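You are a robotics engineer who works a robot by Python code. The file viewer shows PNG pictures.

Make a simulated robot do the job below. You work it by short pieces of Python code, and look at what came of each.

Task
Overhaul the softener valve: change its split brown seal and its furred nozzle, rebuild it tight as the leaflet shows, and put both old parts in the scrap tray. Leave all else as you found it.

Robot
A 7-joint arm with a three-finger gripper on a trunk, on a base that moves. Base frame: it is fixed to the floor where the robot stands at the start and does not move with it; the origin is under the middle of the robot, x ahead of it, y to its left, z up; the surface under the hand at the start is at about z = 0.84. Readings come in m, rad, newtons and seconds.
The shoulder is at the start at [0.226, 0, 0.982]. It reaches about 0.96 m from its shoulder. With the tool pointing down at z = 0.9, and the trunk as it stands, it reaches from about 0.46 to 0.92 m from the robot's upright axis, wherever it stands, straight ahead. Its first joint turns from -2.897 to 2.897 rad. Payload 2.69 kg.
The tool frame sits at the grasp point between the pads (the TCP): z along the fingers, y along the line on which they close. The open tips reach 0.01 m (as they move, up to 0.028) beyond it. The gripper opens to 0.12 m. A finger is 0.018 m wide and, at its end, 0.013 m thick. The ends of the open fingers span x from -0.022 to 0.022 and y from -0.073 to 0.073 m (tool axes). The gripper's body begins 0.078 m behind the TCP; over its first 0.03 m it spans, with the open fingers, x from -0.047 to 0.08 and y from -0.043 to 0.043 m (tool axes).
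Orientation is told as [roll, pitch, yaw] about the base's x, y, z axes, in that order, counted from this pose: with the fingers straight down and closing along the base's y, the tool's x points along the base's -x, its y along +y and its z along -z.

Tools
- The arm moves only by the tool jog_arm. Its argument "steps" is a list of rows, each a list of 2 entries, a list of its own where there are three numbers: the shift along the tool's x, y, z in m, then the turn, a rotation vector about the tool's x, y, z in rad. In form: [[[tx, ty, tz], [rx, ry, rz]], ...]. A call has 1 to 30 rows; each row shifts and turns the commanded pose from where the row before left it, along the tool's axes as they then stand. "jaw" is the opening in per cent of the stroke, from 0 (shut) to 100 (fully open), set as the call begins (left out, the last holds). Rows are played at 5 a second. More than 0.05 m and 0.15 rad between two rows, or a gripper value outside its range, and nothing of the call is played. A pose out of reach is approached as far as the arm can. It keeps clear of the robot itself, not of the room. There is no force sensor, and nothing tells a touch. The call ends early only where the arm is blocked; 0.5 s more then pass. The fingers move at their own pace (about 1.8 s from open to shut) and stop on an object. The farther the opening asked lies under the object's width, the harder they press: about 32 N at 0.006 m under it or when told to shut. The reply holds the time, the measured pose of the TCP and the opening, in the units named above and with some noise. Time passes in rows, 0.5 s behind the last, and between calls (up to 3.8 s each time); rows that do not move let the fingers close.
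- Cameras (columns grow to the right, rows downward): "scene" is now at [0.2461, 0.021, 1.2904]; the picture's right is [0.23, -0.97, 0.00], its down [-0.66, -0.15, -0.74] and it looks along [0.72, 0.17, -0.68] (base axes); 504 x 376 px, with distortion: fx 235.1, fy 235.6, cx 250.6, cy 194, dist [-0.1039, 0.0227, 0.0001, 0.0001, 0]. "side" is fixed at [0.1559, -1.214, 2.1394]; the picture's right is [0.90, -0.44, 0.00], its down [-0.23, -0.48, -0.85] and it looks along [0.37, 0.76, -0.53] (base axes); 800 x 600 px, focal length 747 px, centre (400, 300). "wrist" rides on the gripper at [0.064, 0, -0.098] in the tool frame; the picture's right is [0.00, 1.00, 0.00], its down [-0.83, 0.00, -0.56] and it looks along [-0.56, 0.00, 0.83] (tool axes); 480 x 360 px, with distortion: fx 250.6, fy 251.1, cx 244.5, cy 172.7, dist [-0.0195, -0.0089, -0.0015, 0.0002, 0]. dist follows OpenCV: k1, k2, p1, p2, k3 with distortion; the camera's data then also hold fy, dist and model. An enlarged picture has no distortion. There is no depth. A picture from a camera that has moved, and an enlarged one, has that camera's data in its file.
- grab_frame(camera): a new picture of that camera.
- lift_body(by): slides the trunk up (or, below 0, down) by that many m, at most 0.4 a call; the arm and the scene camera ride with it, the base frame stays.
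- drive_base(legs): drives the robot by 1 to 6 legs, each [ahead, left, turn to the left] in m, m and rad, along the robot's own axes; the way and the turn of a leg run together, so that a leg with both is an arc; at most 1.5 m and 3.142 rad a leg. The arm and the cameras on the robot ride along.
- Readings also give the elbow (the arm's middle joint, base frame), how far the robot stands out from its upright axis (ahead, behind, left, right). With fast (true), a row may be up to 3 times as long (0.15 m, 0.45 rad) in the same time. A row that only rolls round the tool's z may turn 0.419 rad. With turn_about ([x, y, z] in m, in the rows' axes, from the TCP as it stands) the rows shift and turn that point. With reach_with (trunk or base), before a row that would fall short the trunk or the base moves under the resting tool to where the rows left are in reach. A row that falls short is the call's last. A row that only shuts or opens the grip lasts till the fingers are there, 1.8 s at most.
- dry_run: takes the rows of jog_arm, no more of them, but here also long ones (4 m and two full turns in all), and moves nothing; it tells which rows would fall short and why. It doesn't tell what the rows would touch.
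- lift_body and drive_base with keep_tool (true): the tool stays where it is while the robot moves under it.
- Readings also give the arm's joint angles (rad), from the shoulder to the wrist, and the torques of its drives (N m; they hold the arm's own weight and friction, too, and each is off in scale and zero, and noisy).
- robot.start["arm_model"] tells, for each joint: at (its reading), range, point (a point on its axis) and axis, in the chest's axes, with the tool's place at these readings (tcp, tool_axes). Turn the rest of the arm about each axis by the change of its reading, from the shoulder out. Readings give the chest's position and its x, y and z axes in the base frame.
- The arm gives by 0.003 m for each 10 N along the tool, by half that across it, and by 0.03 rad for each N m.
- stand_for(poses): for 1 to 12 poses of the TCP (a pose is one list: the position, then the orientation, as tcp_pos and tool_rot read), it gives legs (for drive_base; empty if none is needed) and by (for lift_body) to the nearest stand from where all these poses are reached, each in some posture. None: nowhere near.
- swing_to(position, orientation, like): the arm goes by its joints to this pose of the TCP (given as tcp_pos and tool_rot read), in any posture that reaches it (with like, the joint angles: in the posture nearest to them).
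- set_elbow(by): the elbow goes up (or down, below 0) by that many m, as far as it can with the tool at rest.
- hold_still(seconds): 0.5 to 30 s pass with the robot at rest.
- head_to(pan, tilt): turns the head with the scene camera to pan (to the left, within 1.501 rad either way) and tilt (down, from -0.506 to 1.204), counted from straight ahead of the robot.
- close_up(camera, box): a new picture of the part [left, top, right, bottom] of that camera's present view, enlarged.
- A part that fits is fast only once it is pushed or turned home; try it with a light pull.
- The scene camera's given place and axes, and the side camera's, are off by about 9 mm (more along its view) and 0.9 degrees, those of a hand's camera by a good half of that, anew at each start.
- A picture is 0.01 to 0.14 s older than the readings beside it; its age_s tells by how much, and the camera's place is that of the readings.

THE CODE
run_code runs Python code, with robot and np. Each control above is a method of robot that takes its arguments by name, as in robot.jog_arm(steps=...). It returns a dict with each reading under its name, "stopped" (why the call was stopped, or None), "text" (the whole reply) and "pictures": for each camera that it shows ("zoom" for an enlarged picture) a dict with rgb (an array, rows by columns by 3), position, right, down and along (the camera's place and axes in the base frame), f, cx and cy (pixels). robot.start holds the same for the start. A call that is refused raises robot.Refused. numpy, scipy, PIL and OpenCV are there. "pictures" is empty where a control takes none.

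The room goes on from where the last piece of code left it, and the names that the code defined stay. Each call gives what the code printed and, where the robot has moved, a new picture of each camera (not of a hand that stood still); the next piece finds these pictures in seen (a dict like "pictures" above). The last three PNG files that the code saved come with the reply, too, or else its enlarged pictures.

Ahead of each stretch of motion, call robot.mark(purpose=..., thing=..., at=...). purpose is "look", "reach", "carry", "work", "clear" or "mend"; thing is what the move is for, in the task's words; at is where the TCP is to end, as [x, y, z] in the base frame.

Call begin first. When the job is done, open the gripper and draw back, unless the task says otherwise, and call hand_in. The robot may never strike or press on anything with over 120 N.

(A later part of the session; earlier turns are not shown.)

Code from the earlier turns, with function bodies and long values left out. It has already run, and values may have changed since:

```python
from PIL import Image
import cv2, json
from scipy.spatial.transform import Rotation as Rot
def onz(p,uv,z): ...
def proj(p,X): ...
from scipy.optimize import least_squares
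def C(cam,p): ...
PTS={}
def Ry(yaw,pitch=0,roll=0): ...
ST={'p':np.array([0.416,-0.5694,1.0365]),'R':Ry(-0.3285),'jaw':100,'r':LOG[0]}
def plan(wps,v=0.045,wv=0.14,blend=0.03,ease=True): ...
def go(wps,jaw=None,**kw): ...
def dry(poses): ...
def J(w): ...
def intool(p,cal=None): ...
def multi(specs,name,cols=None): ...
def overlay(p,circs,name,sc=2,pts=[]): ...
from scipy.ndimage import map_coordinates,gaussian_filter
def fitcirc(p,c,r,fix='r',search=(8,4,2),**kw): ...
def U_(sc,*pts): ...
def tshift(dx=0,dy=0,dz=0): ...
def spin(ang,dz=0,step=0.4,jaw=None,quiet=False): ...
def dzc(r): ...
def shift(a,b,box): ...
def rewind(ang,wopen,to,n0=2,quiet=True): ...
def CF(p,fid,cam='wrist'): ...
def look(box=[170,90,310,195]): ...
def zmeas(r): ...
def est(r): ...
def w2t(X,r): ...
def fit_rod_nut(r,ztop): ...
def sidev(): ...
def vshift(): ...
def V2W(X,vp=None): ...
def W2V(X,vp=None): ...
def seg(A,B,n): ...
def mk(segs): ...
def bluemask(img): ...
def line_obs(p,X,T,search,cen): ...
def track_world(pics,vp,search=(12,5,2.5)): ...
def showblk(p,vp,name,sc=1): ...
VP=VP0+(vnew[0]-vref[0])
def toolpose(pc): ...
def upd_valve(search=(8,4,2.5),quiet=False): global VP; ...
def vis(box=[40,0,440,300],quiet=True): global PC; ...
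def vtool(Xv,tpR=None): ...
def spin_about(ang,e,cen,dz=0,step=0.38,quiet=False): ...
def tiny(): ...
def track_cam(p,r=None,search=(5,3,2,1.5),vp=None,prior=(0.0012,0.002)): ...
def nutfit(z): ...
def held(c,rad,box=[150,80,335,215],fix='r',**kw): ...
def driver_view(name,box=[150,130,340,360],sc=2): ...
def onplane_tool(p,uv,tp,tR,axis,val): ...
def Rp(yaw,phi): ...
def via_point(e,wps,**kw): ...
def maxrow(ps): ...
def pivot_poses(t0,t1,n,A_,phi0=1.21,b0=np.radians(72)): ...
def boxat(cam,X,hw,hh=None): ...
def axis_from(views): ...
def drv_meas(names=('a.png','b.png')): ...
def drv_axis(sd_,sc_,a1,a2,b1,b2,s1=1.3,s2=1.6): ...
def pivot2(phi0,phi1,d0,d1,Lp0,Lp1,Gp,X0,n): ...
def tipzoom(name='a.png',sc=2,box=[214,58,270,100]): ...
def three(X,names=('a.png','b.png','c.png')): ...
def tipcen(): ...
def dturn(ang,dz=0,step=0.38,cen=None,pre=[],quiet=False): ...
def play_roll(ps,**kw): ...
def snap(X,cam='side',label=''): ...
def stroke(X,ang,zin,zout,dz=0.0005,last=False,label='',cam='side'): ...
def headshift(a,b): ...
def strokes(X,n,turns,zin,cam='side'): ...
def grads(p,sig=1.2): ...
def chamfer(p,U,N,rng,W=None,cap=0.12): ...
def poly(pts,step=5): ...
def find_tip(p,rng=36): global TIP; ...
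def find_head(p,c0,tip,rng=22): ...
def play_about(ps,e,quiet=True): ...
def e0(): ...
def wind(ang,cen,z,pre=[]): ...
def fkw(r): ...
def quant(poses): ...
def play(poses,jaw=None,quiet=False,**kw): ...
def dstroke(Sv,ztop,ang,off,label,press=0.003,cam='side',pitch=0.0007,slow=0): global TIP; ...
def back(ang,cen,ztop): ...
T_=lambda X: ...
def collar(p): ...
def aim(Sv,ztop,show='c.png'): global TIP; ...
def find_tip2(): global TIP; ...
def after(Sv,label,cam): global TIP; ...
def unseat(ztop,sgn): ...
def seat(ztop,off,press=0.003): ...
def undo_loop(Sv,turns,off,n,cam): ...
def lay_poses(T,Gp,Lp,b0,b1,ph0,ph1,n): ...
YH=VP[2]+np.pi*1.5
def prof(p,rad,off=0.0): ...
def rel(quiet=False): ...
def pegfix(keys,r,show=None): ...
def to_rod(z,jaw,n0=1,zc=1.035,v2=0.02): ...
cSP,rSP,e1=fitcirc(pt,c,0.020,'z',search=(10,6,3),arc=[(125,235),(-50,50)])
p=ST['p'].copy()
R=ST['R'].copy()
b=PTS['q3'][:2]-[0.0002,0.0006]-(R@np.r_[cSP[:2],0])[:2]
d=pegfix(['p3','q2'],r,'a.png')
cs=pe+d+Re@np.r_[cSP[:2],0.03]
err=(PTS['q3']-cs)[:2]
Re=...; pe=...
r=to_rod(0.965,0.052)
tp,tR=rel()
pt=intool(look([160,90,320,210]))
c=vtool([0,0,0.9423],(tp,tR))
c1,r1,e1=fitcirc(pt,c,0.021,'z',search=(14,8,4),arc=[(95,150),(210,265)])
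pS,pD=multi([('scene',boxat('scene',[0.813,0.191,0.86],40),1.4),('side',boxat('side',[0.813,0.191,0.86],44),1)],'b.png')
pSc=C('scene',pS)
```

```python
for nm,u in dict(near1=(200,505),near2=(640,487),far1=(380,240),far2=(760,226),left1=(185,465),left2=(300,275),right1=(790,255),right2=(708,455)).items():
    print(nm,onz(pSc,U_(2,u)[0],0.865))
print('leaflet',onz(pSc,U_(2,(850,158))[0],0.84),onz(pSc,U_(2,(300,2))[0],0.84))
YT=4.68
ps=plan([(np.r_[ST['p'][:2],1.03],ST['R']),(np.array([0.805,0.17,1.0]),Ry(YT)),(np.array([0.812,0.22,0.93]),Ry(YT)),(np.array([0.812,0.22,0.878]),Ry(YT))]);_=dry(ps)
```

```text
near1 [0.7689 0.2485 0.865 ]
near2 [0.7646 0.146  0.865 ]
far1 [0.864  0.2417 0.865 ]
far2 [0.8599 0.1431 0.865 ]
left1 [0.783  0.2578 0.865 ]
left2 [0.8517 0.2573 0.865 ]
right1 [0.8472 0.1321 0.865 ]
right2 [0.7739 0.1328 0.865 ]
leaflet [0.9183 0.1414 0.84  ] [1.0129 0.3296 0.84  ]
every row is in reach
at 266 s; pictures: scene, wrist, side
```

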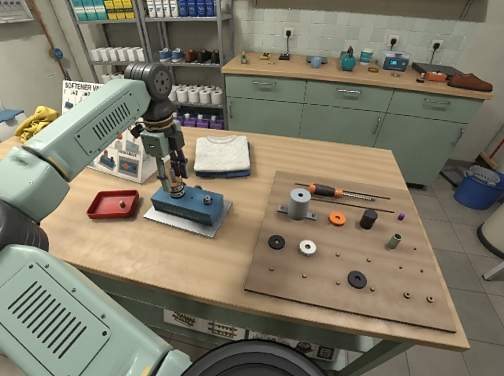

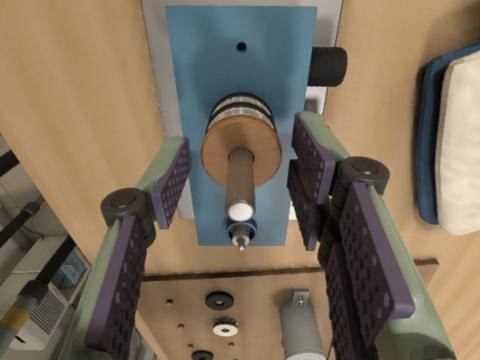

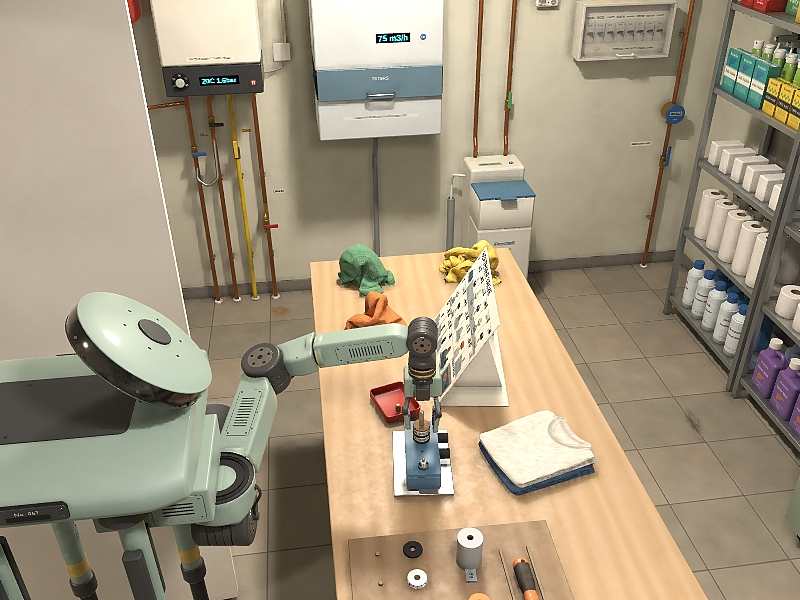

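```python
r=play([(ST['p'].copy(),ST['R'])]*2,jaw=J(0.0375))
tp,tR=rel()
pt=intool(look([160,90,320,210]));c=vtool([0,0,0.9423],(tp,tR));cB,rB,e1=fitcirc(pt,c,0.021,'z',search=(10,6,3),arc=[(120,150),(210,240)]);print(cB*1000,rB,e1)
robot.mark(purpose='carry',thing='split brown seal',at=[0.8155,0.215,0.877])
p=ST['p'].copy();R=ST['R'].copy();b=np.array([0.8135,0.215])
r=go([(p+[0,0,0.012],R,0.006),(np.r_[p[:2]+[0.0004,0.001],1.018],R,0.012),(np.r_[p[:2]+[0.0004,0.001],1.04],R,0.025),(np.array([0.795,0.07,1.035]),Ry(YH+0.15)),(np.r_[b+[0,-0.008],0.96],Ry(YT)),(np.r_[b,0.90],Ry(YT),0.03),(np.r_[b,0.879],Ry(YT),0.012)],blend=0.03)
print(est(r)[0])
pt,c1=held(cB,rB,box=[160,90,320,210],arc=[(125,235)])
pS,pD=multi([('scene',boxat('scene',[0.815,0.2,0.86],32),1.4),('side',boxat('side',[0.815,0.2,0.86],40),1)],'b.png')
```

```text
t 267.6 cmd [ 0.7868 -0.0097  0.965 ] rpy [-0.     0.    -1.999] w 0.0409 | tcp-cmd [1.9 0.1 0.5] [-1.  5. -2.] cam-cmd [ 1.9 -0.3  1.1] [-1.  3. -2.]
   q [-1.436  1.805  1.367  1.576  1.328  1.77  -1.658] tau [-0.45 19.91 -8.92 -1.69 -0.23 -0.09 -0.12]
tool [ 0.7892 -0.0107  0.9665] [-0.0022 -0.0025 -1.9985] tool-cmd [ 2.4 -1.   1.5] rodtop in tool [  0.6   -0.86 -17.47]
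[-0.8127  0.4578 24.2283] 0.02113243074313986 0.03
t 271.5 cmd [0.8135 0.2149 0.879 ] rpy [-0.     0.    -1.603] w 0.0409 | tcp-cmd [ 0.1 -0.6  0.7] [-2. -2. -2.] cam-cmd [0.7 0.2 0.3] [-3. -3. -2.]
   q [-1.473  1.693  1.532  1.051  1.482  1.663 -1.449] tau [-0.35 25.   -8.25 -0.76 -0.28 -0.25 -0.12]
[0.8139 0.2147 0.8795]
held [-0.69  0.47 24.03] 21.13 0.041
at 271 s; pictures: scene, wrist, side, b.png
```

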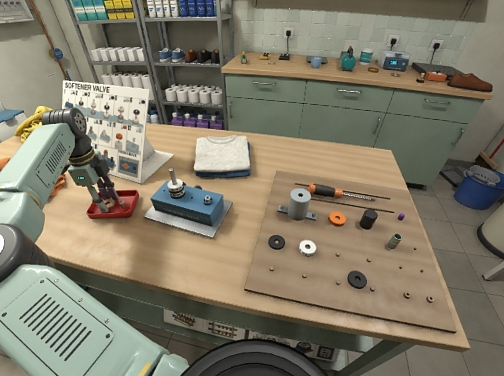

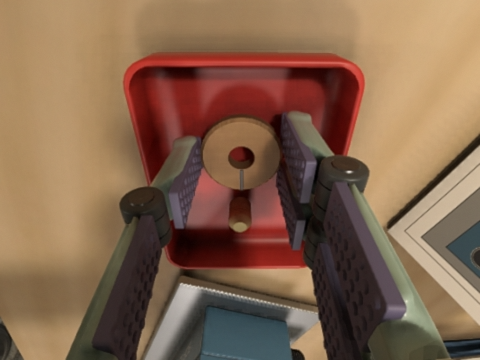

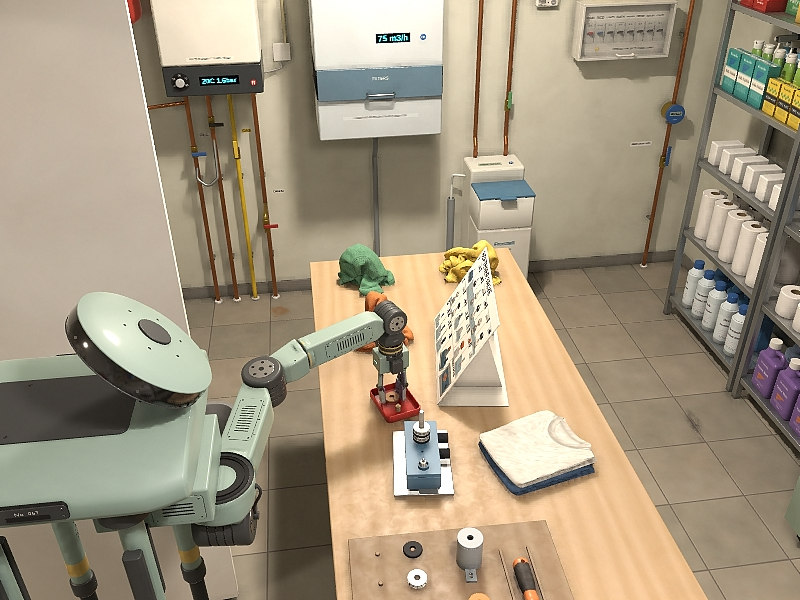

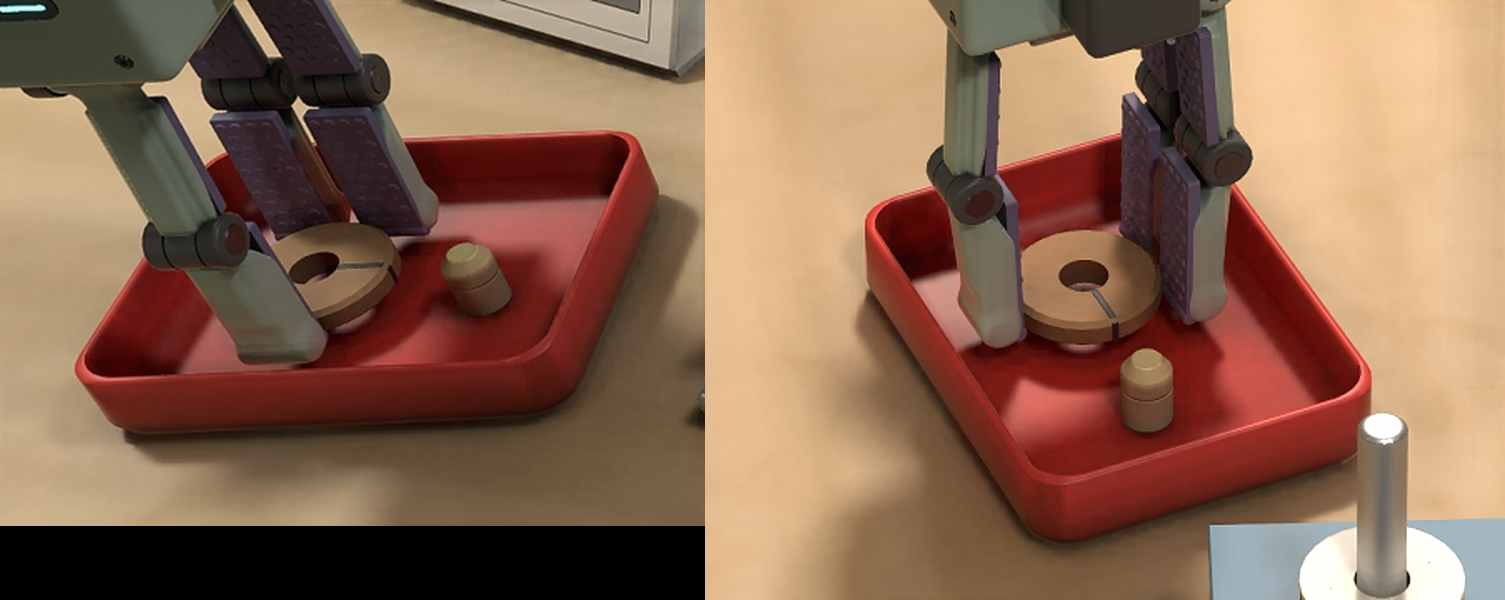

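```python
r=go([(ST['p']+[0,0,-0.005],ST['R'],0.003)]);print(est(r)[0]);pt,c1=held(cB,rB,box=[160,90,320,210],arc=[(125,235)])
robot.mark(purpose='reach',thing='new seal',at=[0.515,-0.4233,0.879])
p=ST['p'].copy();R=ST['R'].copy();YN=3.9;b=PTS['seal'][:2]-[0.001,0.001]
ps=[(p,R)]+plan([(p+[0,0,0.04],R,0.02),(np.r_[p[:2]+[-0.04,-0.04],1.0],R),(np.array([0.69,-0.01,1.03]),Ry(4.4)),(np.r_[b+[0.02,0.05],0.98],Ry(YN)),(np.r_[b,0.93],Ry(YN),0.035),(np.r_[b,0.897],Ry(YN),0.02)],blend=0.04)
r=play(ps,jaw=J(0.052))
pe,Re=est(r);pt=intool(look([160,70,320,190]));c=w2t(np.r_[PTS['seal'][:2],0.8545],r);c1,r1,e1=fitcirc(pt,c,0.0211,'r',search=(16,8,4),arc=[(100,260)]);print(c*1000,c1*1000,e1,pe+Re@c1)
overlay(pt,[(c1,r1)],'a.png',2)
pS,pD=multi([('scene',boxat('scene',PTS['seal'],32),1.4),('side',boxat('side',[0.815,0.2,0.86],40),0.8)],'b.png')
```

```text
t 272.1 cmd [0.8135 0.2149 0.874 ] rpy [-0.     0.    -1.603] w 0.0409 | tcp-cmd [0.3 0.6 0.6] [-2. -2. -2.] cam-cmd [-0.3  0.7 -0.5] [-1. -1. -1.]
   q [-1.475  1.686  1.536  1.054  1.485  1.656 -1.45 ] tau [-1.04 24.98 -7.43 -0.15 -0.26 -0.18 -0.1 ]
[0.8135 0.2155 0.874 ]
held [-0.73  0.46 24.06] 21.13 0.038
t 277.7 cmd [ 0.514  -0.4243  0.897 ] rpy [-0.    -0.    -2.383] w 0.052 | tcp-cmd [1.1 0.5 0.8] [-2.  4. -5.] cam-cmd [1.2 0.  1.2] [-2.  3. -5.]
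   q [-0.691  1.916  1.414  2.276  1.206  1.461 -2.676] tau [-0.75 12.71 -7.35 -3.24 -0.16 -0.22 -0.04]
[ 0.5836 -0.5537 43.5177] [-0.1192 -0.4081 46.0898] 0.035 [ 0.5146 -0.4239  0.8519]
at 278 s; pictures: scene, wrist, side, a.png, b.png
```

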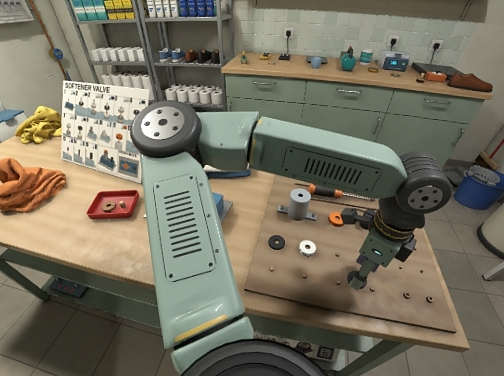

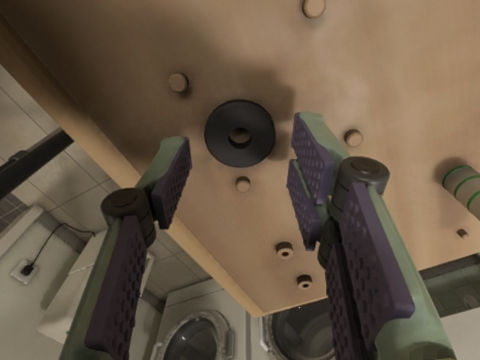

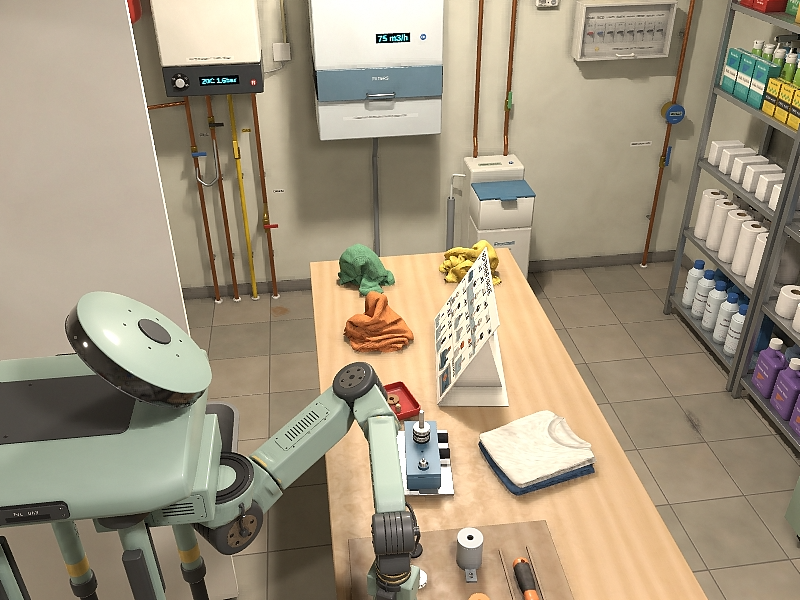

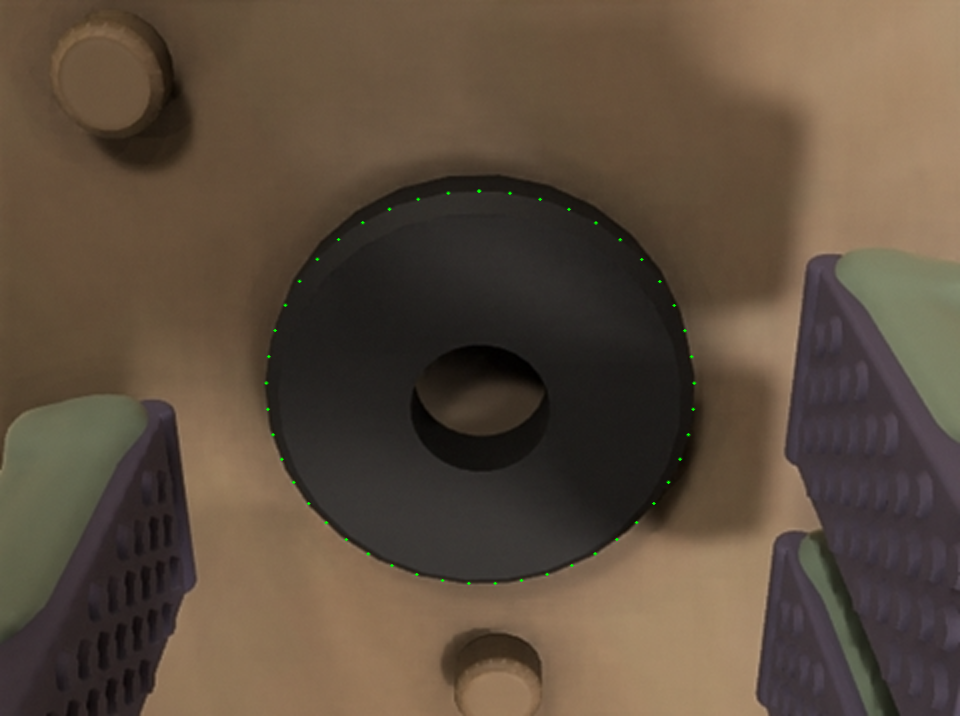

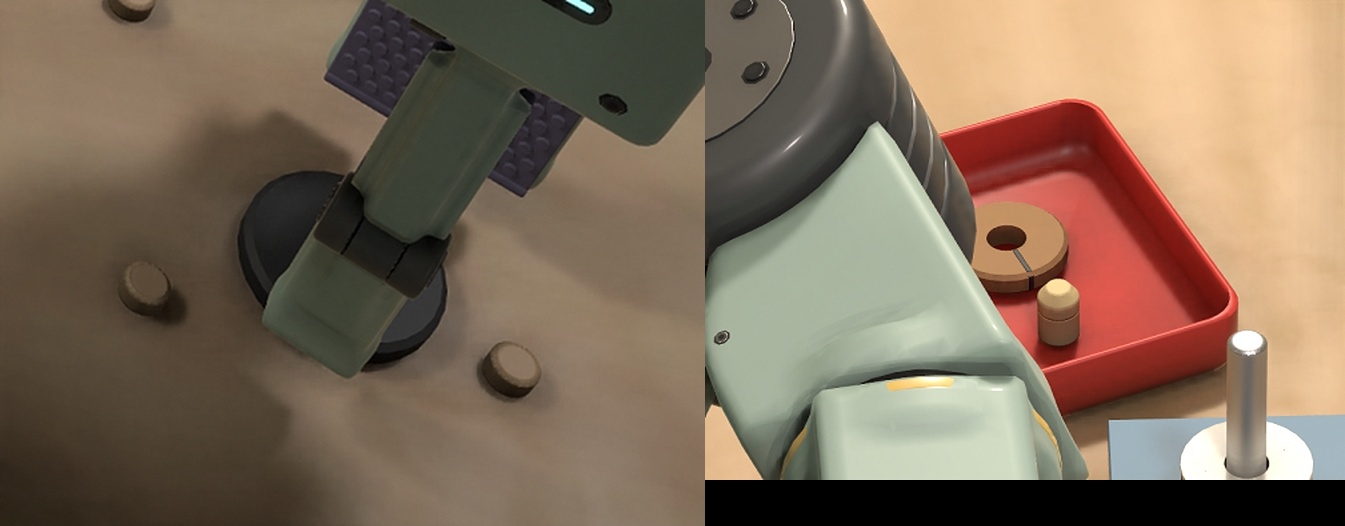

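```python
tg=tshift(0.0005,-0.0007);tg[2]=0.8775
r=go([(tg,ST['R'],0.008)])
pt=intool(look([160,90,320,210]));c1,r1,e1=fitcirc(pt,np.array([0,0.0003,0.025]),0.0211,'r',search=(16,8,4),arc=[(100,260)]);print(c1*1000,e1,est(r)[0])
if c1[2]<0.0268:
    r=play([(ST['p'].copy(),ST['R'])]*2,jaw=J(0.0375))
    pt,cN=held(c1,0.0211,box=[160,90,320,210],arc=[(125,235)])
overlay(pt,[(cN,r1)],'a.png',2)
pS=multi([('scene',boxat('scene',PTS['seal'],26),1.6)],'b.png')
```

```text
t 279.0 cmd [ 0.514  -0.4235  0.8775] rpy [-0.    -0.    -2.383] w 0.052 | tcp-cmd [ 0.5 -1.   0.2] [-3.  2. -5.] cam-cmd [0.9 1.8 0.9] [-3.  1. -6.]
   q [-0.688  1.899  1.463  2.295  1.251  1.429 -2.686] tau [ 0.13 12.74 -6.89 -3.09 -0.17 -0.27 -0.07]
[-1.2216  0.4628 24.8805] 0.041 [ 0.5147 -0.4231  0.878 ]
t 280.0 cmd [ 0.514  -0.4235  0.8775] rpy [-0.    -0.    -2.383] w 0.0412 | tcp-cmd [ 0.4 -1.   0.2] [-3.  2. -5.] cam-cmd [1.  1.9 1. ] [-3.  1. -6.]
   q [-0.688  1.899  1.463  2.295  1.251  1.429 -2.686] tau [-0.15 13.46 -7.35 -3.19 -0.26 -0.15 -0.02]
held [-1.28  0.11 24.71] 21.1 0.048
at 280 s; pictures: scene, wrist, side, a.png, b.png
```

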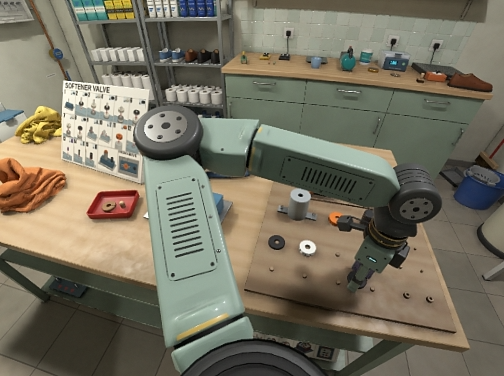

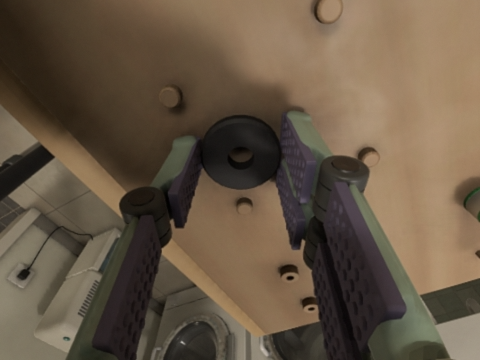

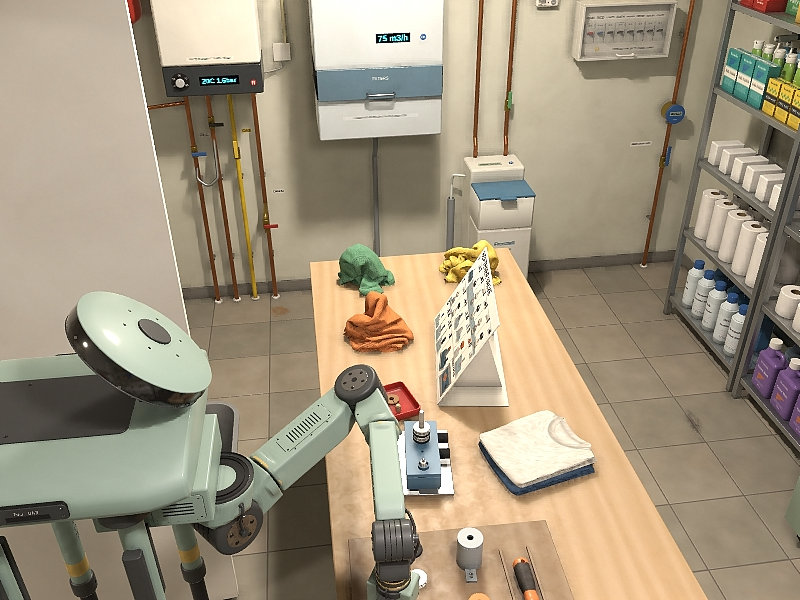

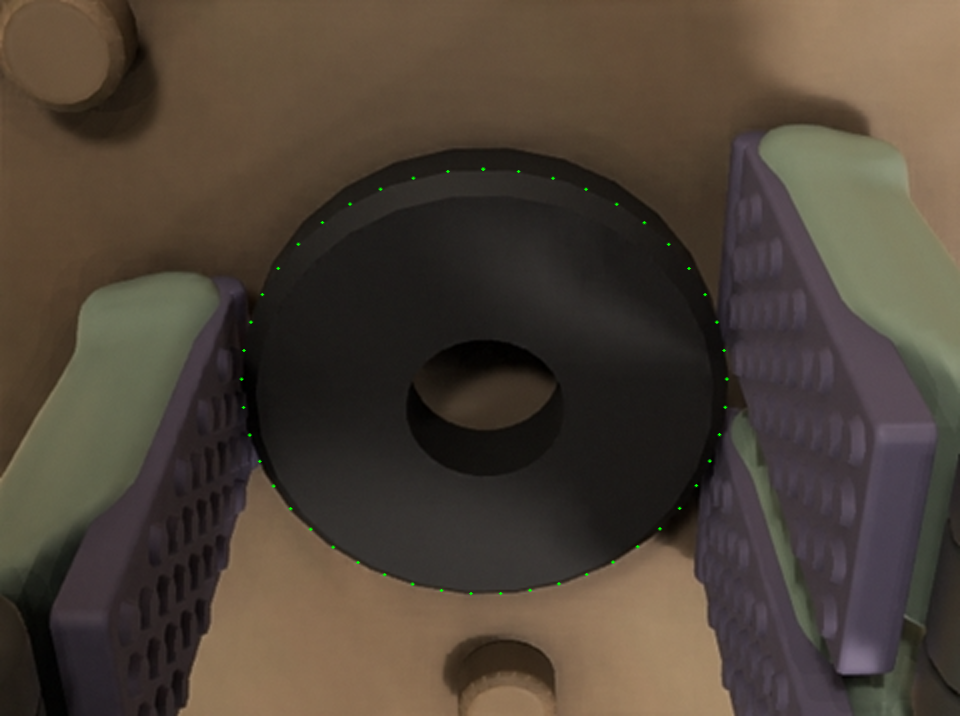

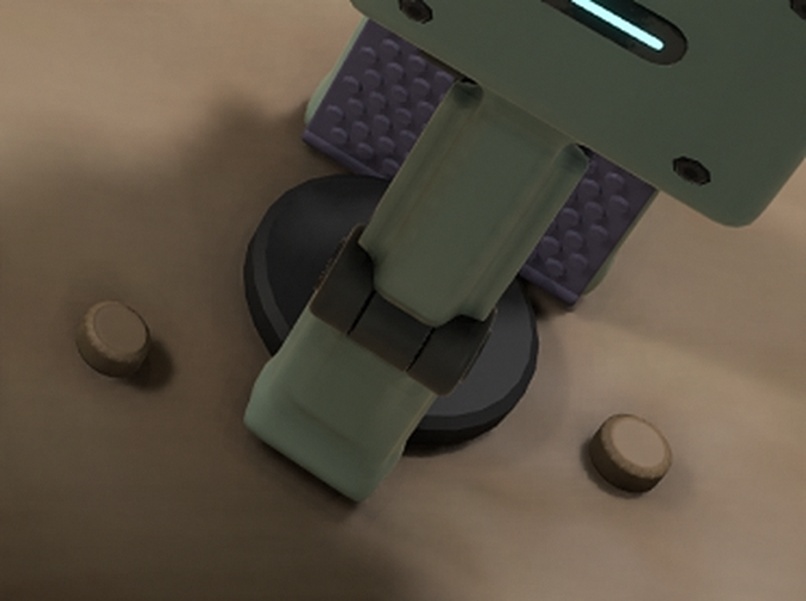

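```python
robot.mark(purpose='carry',thing='new seal',at=[VP[0],VP[1],0.967])
def over_rod(cin,z,zc=1.045):
    p=ST['p'].copy();R=ST['R'].copy();b=np.array([0.7872,-0.0095])-(Ry(YH)@np.r_[cin[:2]-[-0.0004,0.00045],0])[:2];d=b-p[:2];d/=np.linalg.norm(d)
    return go([(p+[0,0,0.014],R,0.008),(p+[0,0,0.04],R,0.025),(np.r_[p[:2]+d*0.05,0.99],R),(np.r_[b-d*0.06,zc+0.003],Ry(YH)),(np.r_[b,zc],Ry(YH),0.03),(np.r_[b,z],Ry(YH),0.01)],blend=0.02)
r=over_rod(cN,1.020)
tp,tR=rel();upd_valve()
pt,cN=held(cN,0.0211,box=[160,60,320,200],arc=[(125,235)])
e=vtool([0,0,0.984],(tp,tR))+[-0.0008,0.0007,0];print('rod-seal',(e-cN)*1000)
c=vtool([0,0,0.9359],(tp,tR));c2,r2,e2=fitcirc(pt,c,0.020,'z',search=(10,6,3),arc=[(-100,-55),(55,100)]);print(c*1000,c2*1000,r2,e2)
overlay(pt,[(cN,0.0211),(c2,r2)],'a.png',2)
pS,pD=multi([('scene',boxat('scene',[VP[0],VP[1],0.975],24),1.6),('side',boxat('side',[VP[0],VP[1],0.975],33),1.1)],'b.png')
```

```text
t 284.3 cmd [ 0.7879 -0.0088  1.02  ] rpy [-0.     0.    -1.999] w 0.0404 | tcp-cmd [ 2.4  0.1 -0.6] [-1. -1. -0.] cam-cmd [ 2.6  1.2 -0.3] [-3. -0. -1.]
   q [-1.41   1.873  1.309  1.489  1.278  1.845 -1.63 ] tau [-0.17 19.38 -8.33 -2.3  -0.14 -0.26 -0.03]
tool [ 0.7905 -0.0094  1.0195] [ 0.0017 -0.004  -1.9978] tool-cmd [ 2.7 -0.6 -0.5] rodtop in tool [-0.89 -1.55 35.47]
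valve [ 0.789  -0.0092 -0.4283] moved [ 0.3  0.6 -0.6] 233 0.45
Traceback (most recent call last):
  File "code57", line 4, in held
    pt=intool(look(box));c,rr_,e_=fitcirc(pt,c,rad,fix,search=(6,3,2),**kw);print('held',np.round(c*1000,2),round(rr_*1000,2),e_);return pt,c
                                  ~~~~~~~^^^^^^^^^^^^^^^^^^^^^^^^^^^^^^^^^^
  File "code21", line 28, in fitcirc
    U=edges_on(p,c,r,s_,**kw);c,r,e=fitpts(p,U,c,r,fix)
                                    ~~~~~~^^^^^^^^^^^^^
  File "code21", line 18, in fitpts
    V=rays(p,U);o=p['position']
  File "code21", line 15, in rays
    K,d=Kd(p);x=cv2.undistortPoints(np.array(U,float)[:,None],K,d)[:,0]
                ~~~~~~~~~~~~~~~~~~~^^^^^^^^^^^^^^^^^^^^^^^^^^^^^^^
cv2.error: OpenCV(4.12.0) /io/opencv/modules/calib3d/src/undistort.dispatch.cpp:347: error: (-215:Assertion failed) CV_IS_MAT(_src) && CV_IS_MAT(_dst) && (_src->rows == 1 || _src->cols == 1) && (_dst->rows == 1 || _dst->cols == 1) && _src->cols + _src->rows - 1 == _dst->rows + _dst->cols - 1 && (CV_MAT_TYPE(_src->type) == CV_32FC2 || CV_MAT_TYPE(_src->type) == CV_64FC2) && (CV_MAT_TYPE(_dst->type) == CV_32FC2 || CV_MAT_TYPE(_dst->type) == CV_64FC2) in function 'cvUndistortPointsInternal'
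at 284 s; pictures: scene, wrist, side, 765_zoom.png, 766_zoom.png, 767_zoom.png
```

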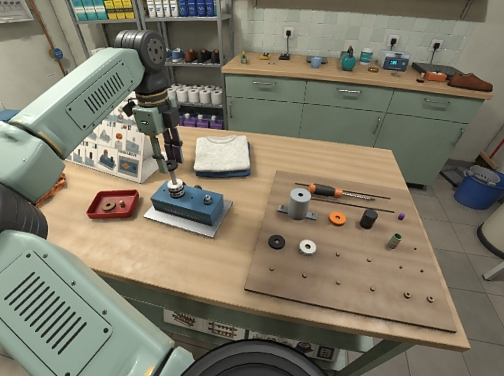

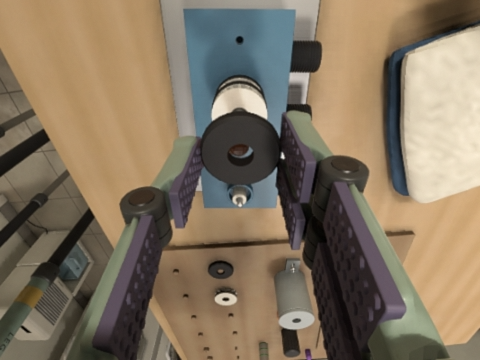

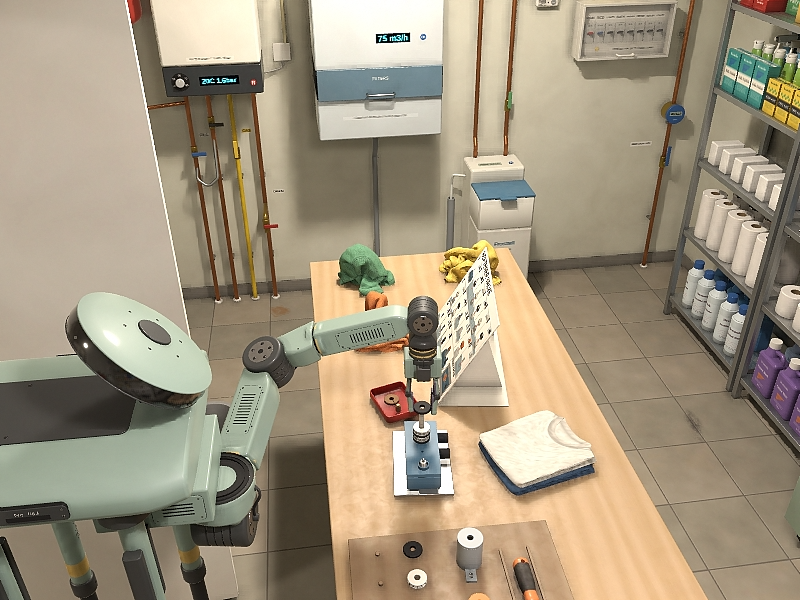

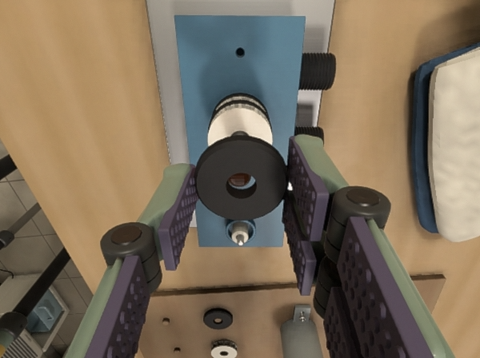

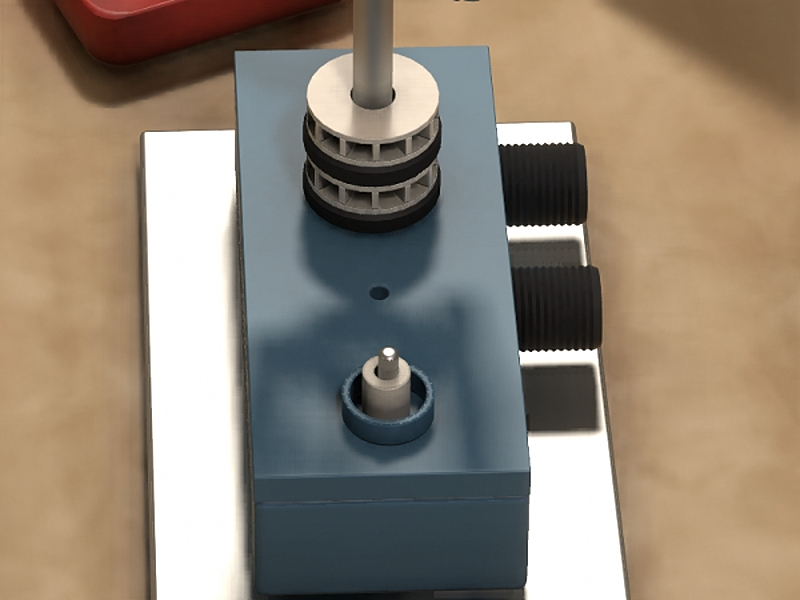

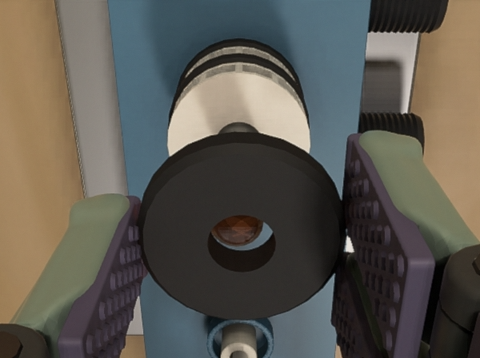

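```python
pt=intool(look([160,90,320,210]))
overlay(pt,[(np.array([-0.00128,0.00011,0.02471]),0.0211)],'a.png',2)
pS,pD=multi([('scene',boxat('scene',[VP[0],VP[1],0.99],21),1.6),('side',boxat('side',[VP[0],VP[1],0.99],26),1.1)],'b.png')
```

```text
at 284 s; pictures: a.png, b.png
```

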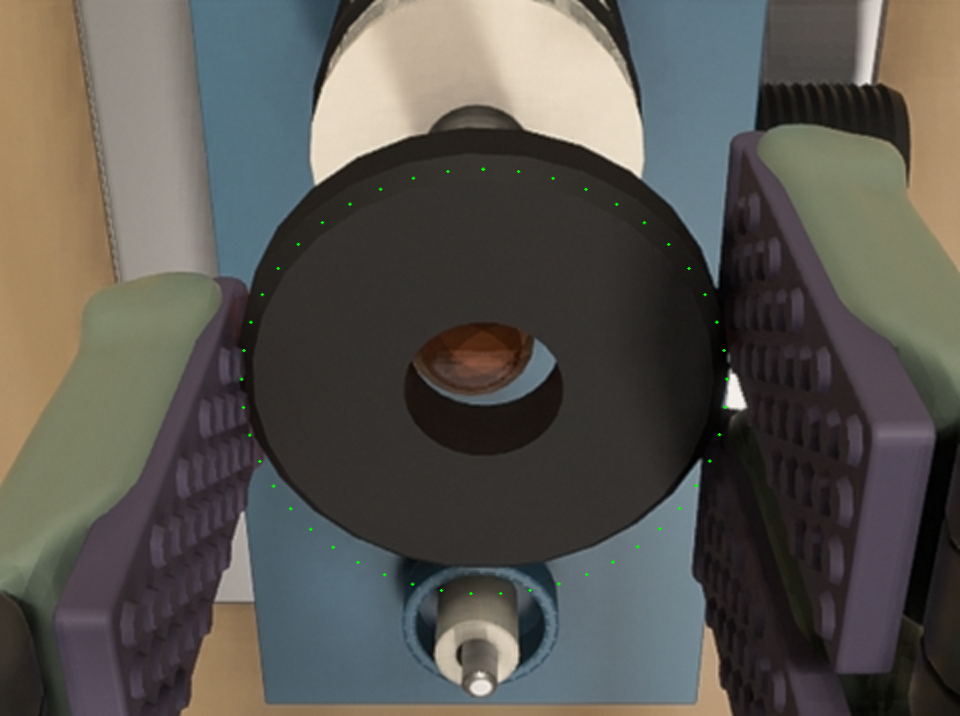

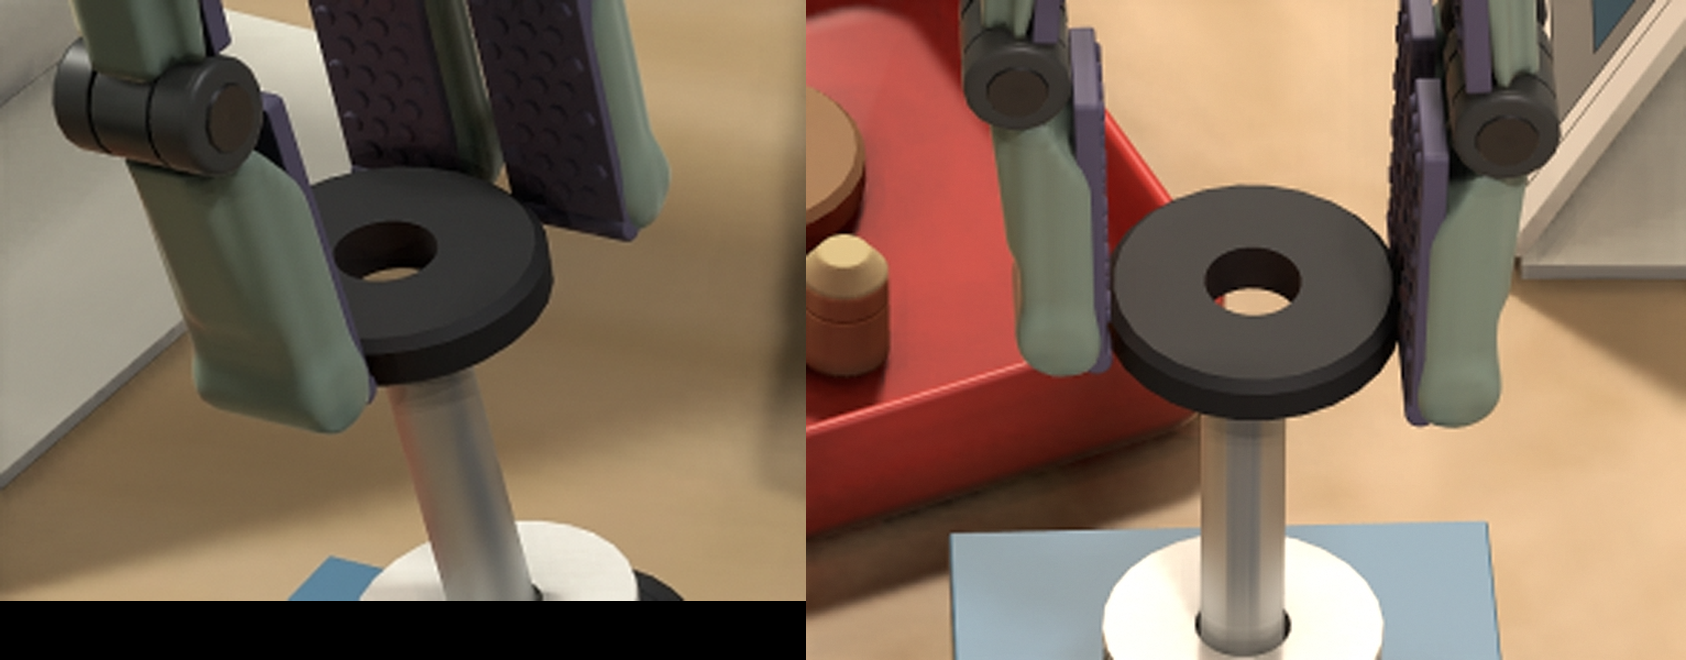

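```python
def ring_pts(c,t,rad,dz,a):
    R=Rot.from_rotvec([t[0],t[1],0]).as_matrix();return c+np.c_[rad*np.cos(a),rad*np.sin(a),np.full(len(a),dz)]@R.T
def edges3(p,c,t,rad,dz,arc,search,sig=1.2):
    img=gaussian_filter(np.sqrt(p['rgb'].astype(float)+4),(sig,sig,0))
    a=np.concatenate([np.radians(np.arange(x,y,4.)) for x,y in arc])
    u=proj(p,ring_pts(c,t,rad,dz,a));tt=proj(p,ring_pts(c,t,rad,dz,a+.01))-u;nn=np.c_[tt[:,1],-tt[:,0]];nn/=np.linalg.norm(nn,axis=1)[:,None]
    s_=np.arange(-search,search+.01,0.25);Q=u[:,None]+nn[:,None]*s_[None,:,None]
    V=np.stack([map_coordinates(img[...,k],[Q[...,1],Q[...,0]],order=1,mode='nearest') for k in range(3)],-1)
    G=np.linalg.norm(np.gradient(V,axis=1),axis=2);k=G.argmax(1);ok=(k>0)&(k<len(s_)-1)
    return a[ok],Q[np.arange(len(a)),k][ok],nn[ok]
def fit3(feats,c,t=(0,0),search=(10,5,3),tilt=True,show=None):
    """feats: (picture,rad,dz,arcs); all pictures in one frame"""
    x=np.r_[c,t]
    for s_ in search:
        E=[edges3(p,x[:3],x[3:],rad,dz,arc,s_) for p,rad,dz,arc in feats]
        def f(y):
            return np.concatenate([((proj(p,ring_pts(y[:3],y[3:5],rad,dz,a))-U)*nn).sum(1) for (p,rad,dz,arc),(a,U,nn) in zip(feats,E) if len(a)]+[y[3:5]*(1 if tilt else 1e4)])
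        s=least_squares(f,x,loss='cauchy',f_scale=0.7,x_scale=[1e-3]*3+[0.03]*2);x=s.x
    if show:
        ims={}
        for p,rad,dz,arc in feats:
            im=ims.setdefault(id(p),cv2.resize(p['rgb'],None,fx=600/p['rgb'].shape[0],fy=600/p['rgb'].shape[0],interpolation=cv2.INTER_CUBIC));sc=600/p['rgb'].shape[0]
            a=np.concatenate([np.radians(np.arange(u,v,6.)) for u,v in arc])
            for u in (proj(p,ring_pts(x[:3],x[3:],rad,dz,a))+.5)*sc-.5: cv2.circle(im,(int(round(u[0]*16)),int(round(u[1]*16))),16,(0,255,0),-1,cv2.LINE_AA,4)
        Image.fromarray(np.hstack([im[:,100:700] for im in ims.values()])).save(show)
    return x[:3],x[3:],round(float(np.median(np.abs(s.fun))),2)
def totool(p,tp,tR):
    q=dict(p);q['position']=tR.T@(p['position']-tp)
    for k in('right','down','along'): q[k]=tR.T@p[k]
    return q
def seal_feats(pt): return [(pt,0.0211,0,[(120,240)]),(pt,0.0211,0.005,[(-55,55)]),(pt,0.00675,-0.0013,[(0,360)]),(pt,0.00675,0.0064,[(125,235)])]
pS2=totool(C('scene',pS),tp,tR);pD2=totool(C('side',pD),tp,tR)
c,t,m=fit3(seal_feats(pt),np.array([0.001,0,0.0245]),search=(14,8,4,3));print('wrist only',c*1000,np.degrees(t),m)
F=seal_feats(pt)+[(pD2,0.0211,0,[(-60,60)]),(pD2,0.0211,0.005,[(125,235)]),(pD2,0.00675,-0.0013,[(0,360)]),(pS2,0.0211,0,[(30,140)]),(pS2,0.0211,0.005,[(170,240)]),(pS2,0.00675,-0.0013,[(60,250)])]
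c3,t3,m=fit3(F,c,t,search=(10,6,3),show='a.png');print('all',c3*1000,np.degrees(t3),m)
print('rod',vtool([0,0,0.984],(tp,tR))*1000)
```

```text
wrist only [ 0.7403  0.0478 24.2227] [0.1392 4.6519] 0.26
all [ 1.4616 -0.4454 23.0769] [-0.1778  3.4766] 0.79
rod [-0.2206 -1.5366 35.4681]
at 284 s; pictures: a.png
```

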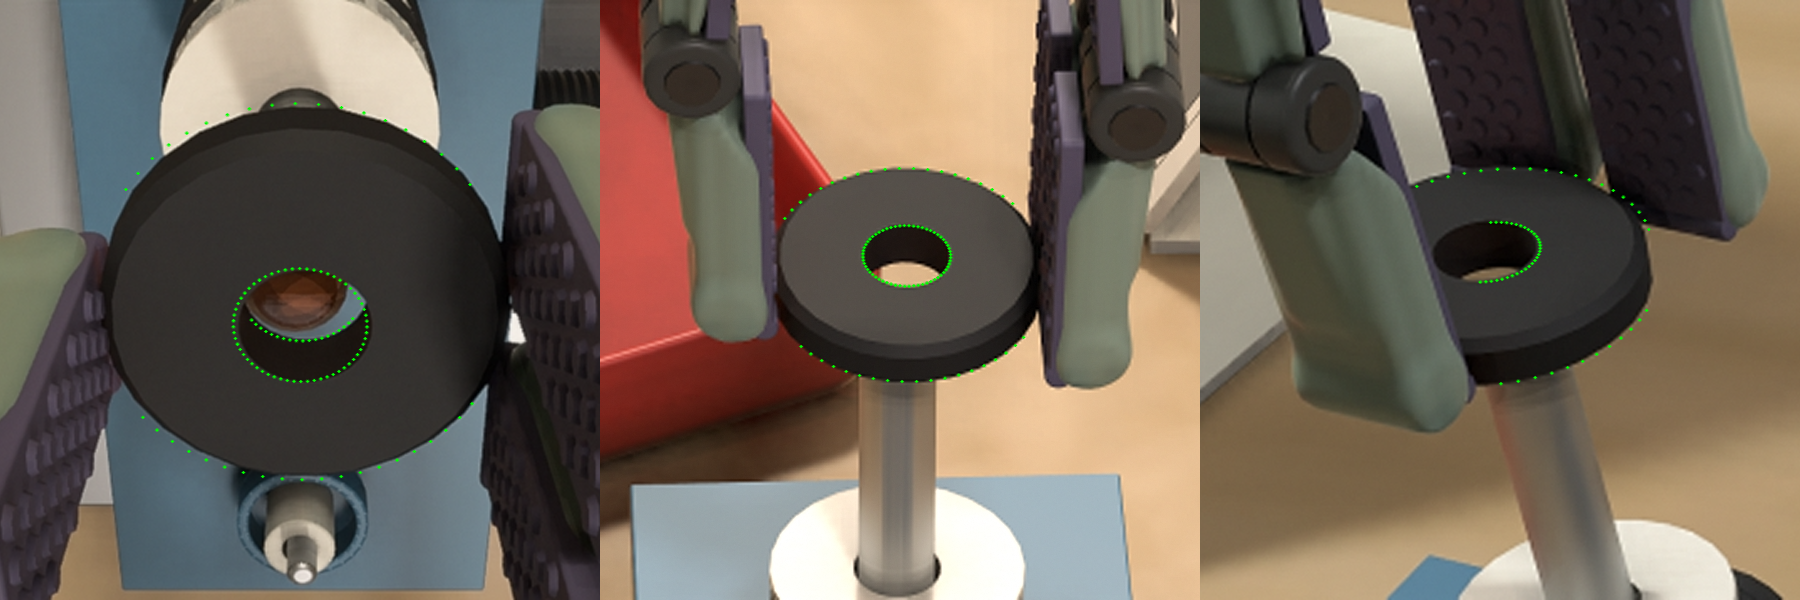

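```python
pt6=intool(look([200,120,280,180]))
for zz in (0.036,0.037):
    c2,r2,e2=fitcirc(pt6,np.array([-0.0017,-0.0009,zz]),0.0059,'zr',search=(14,8,4),arc=[(110,240)],sig=2);print(c2*1000,e2)
overlay(pt6,[(c2,r2)],'a.png',2)
ptw=intool(look([180,50,300,140]))
c4,r4,e4=fitcirc(ptw,np.array([-0.0017,-0.0009,1.0195-0.9359]),0.020,'z',search=(14,8,4),arc=[(-95,95)],pol=-1);print(c4*1000,r4,e4)
overlay(ptw,[(c4,r4)],'b.png',2)
# side and scene: rod axis against seal centre, across the line of sight
def rodline(p,zs):
    d=p['position'][:2]-VP[:2];d/=np.linalg.norm(d);n=np.array([-d[1],d[0]]);out=[]
    img=gaussian_filter(p['rgb'].astype(float),(1,1,0))
    for z in zs:
        s=np.arange(-0.009,0.009,0.00005);u=proj(p,np.c_[VP[0]+s*n[0],VP[1]+s*n[1],np.full(len(s),z)])
        V=np.stack([map_coordinates(img[...,k],[u[:,1],u[:,0]],order=1) for k in range(3)],-1);G=np.linalg.norm(np.gradient(V,axis=0),axis=1)
        a=s[(s<-0.005)][G[s<-0.005].argmax()];b=s[s>0.005][G[s>0.005].argmax()];out.append(((a+b)/2,b-a))
    return n,np.median(out,0)
for nm,p,F in (('side',pD,0),('scene',pS,1)):
    n,o=rodline(C(nm,p),np.arange(0.955,0.968,0.002));print(nm,n,o*1000,'tool dir',tR.T@np.r_[n,0])
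print('seal (side+scene) world',tp+tR@c3-np.r_[VP[:2],0])
```

```text
[-2.4943 -0.2279 36.    ] 0.09
[-2.1693 -1.4445 37.    ] 0.096
[-1.0762 -1.1094 83.6   ] 0.019947509752341986 0.092
side [ 0.8832 -0.469 ] [-0.275 11.95 ] tool dir [-0.0612  0.9982  0.0019]
scene [ 0.2909 -0.9568] [ 0.125 11.75 ] tool dir [-0.7504  0.6611  0.0041]
seal (side+scene) world [0.0017 0.0011 0.9964]
at 284 s; pictures: a.png, b.png
```

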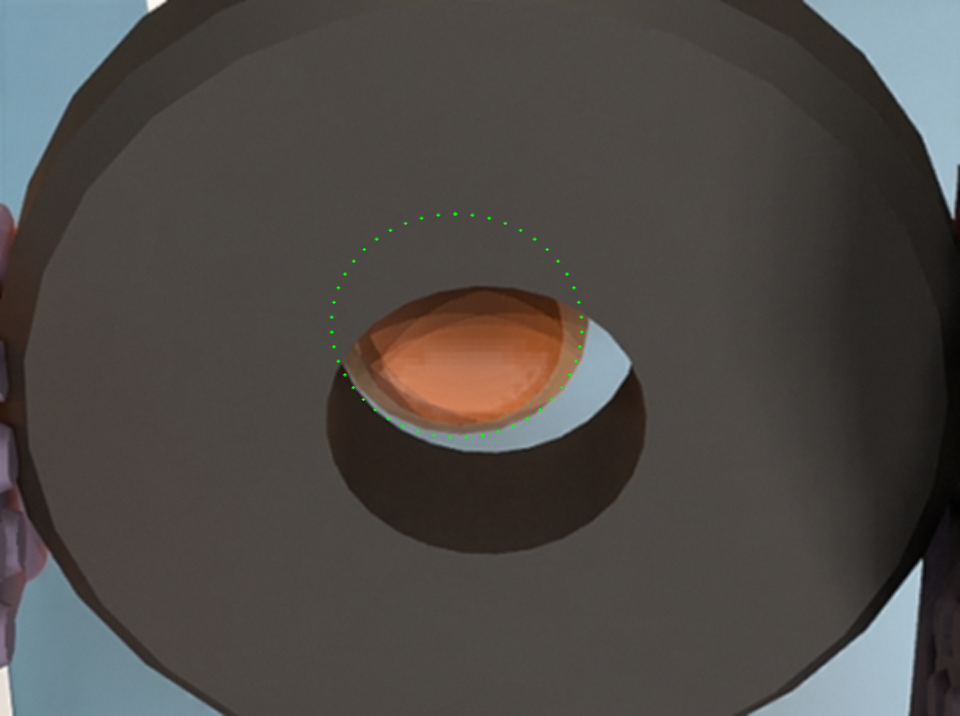

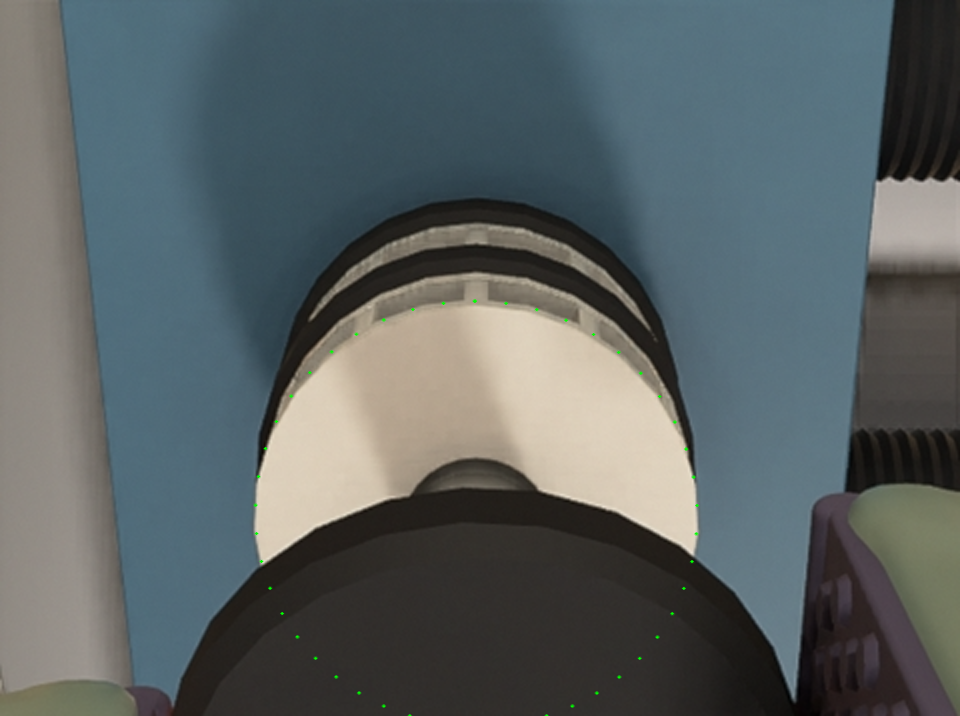

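```python
eS=np.array([0.00095,0.00005,0.027])
X0=ST['p']+ST['R']@eS;Rn=ST['R']@Rot.from_rotvec([0,-0.062,0]).as_matrix()
X1=X0+ST['R']@np.array([-0.0023,-0.0012,0.002])
r=play(via_point(eS,[(X1,Rn,0.002)]))
def check_ring(c,t,feats,zlow,rlow,show=True,dzh=0.0064):
    tp,tR=rel()
    pt=intool(look([160,90,320,210]));c,t,m=fit3(feats(pt),c,t,search=(8,4,3))
    Rr=Rot.from_rotvec([t[0],t[1],0]).as_matrix();n=tR@Rr[:,2];hb=tp+tR@(c+Rr[:,2]*dzh)
    rod=V2W([0,0,hb[2]])+tR@np.array([-0.0008,0.0007,0])
    print('ring',np.round(c*1000,2),np.round(np.degrees(t),1),m,'world tilt',np.round(np.degrees(n[:2]),1),'bottom z',round(hb[2],4),'rod-hole',np.round((rod-hb)[:2]*1000,2))
    if show: multi([('scene',boxat('scene',hb,21),1.2),('side',boxat('side',hb,26),0.8),('wrist',[180,100,300,190],1.25)],'b.png')
    return c,t,(rod-hb)[:2],hb
cN,tN,err,hb=check_ring(c,t,seal_feats,0.9359,0.02)
```

```text
t 285.1 cmd [ 0.7865 -0.0089  1.018 ] rpy [-0.    -0.062 -1.999] w 0.0404 | tcp-cmd [ 1.7 -1.   0.6] [0. 3. 1.] cam-cmd [2.6 0.1 0.5] [-1.  3. -0.]
   q [-1.412  1.873  1.318  1.454  1.223  1.845 -1.609] tau [-0.28 20.22 -7.97 -2.29 -0.36  0.    0.01]
tool [ 0.7885 -0.0095  1.0171] [-0.0026 -0.0641 -1.9977] tool-cmd [ 2.  -0.6 -0.9] rodtop in tool [ 2.64  0.38 33.03]
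ring [ 0.74  0.05 24.22] [0.  4.8] 0.25 world tilt [0.3 1.1] bottom z 0.9865 rod-hole [ 1.11 -0.06]
at 285 s; pictures: scene, wrist, side, b.png
```

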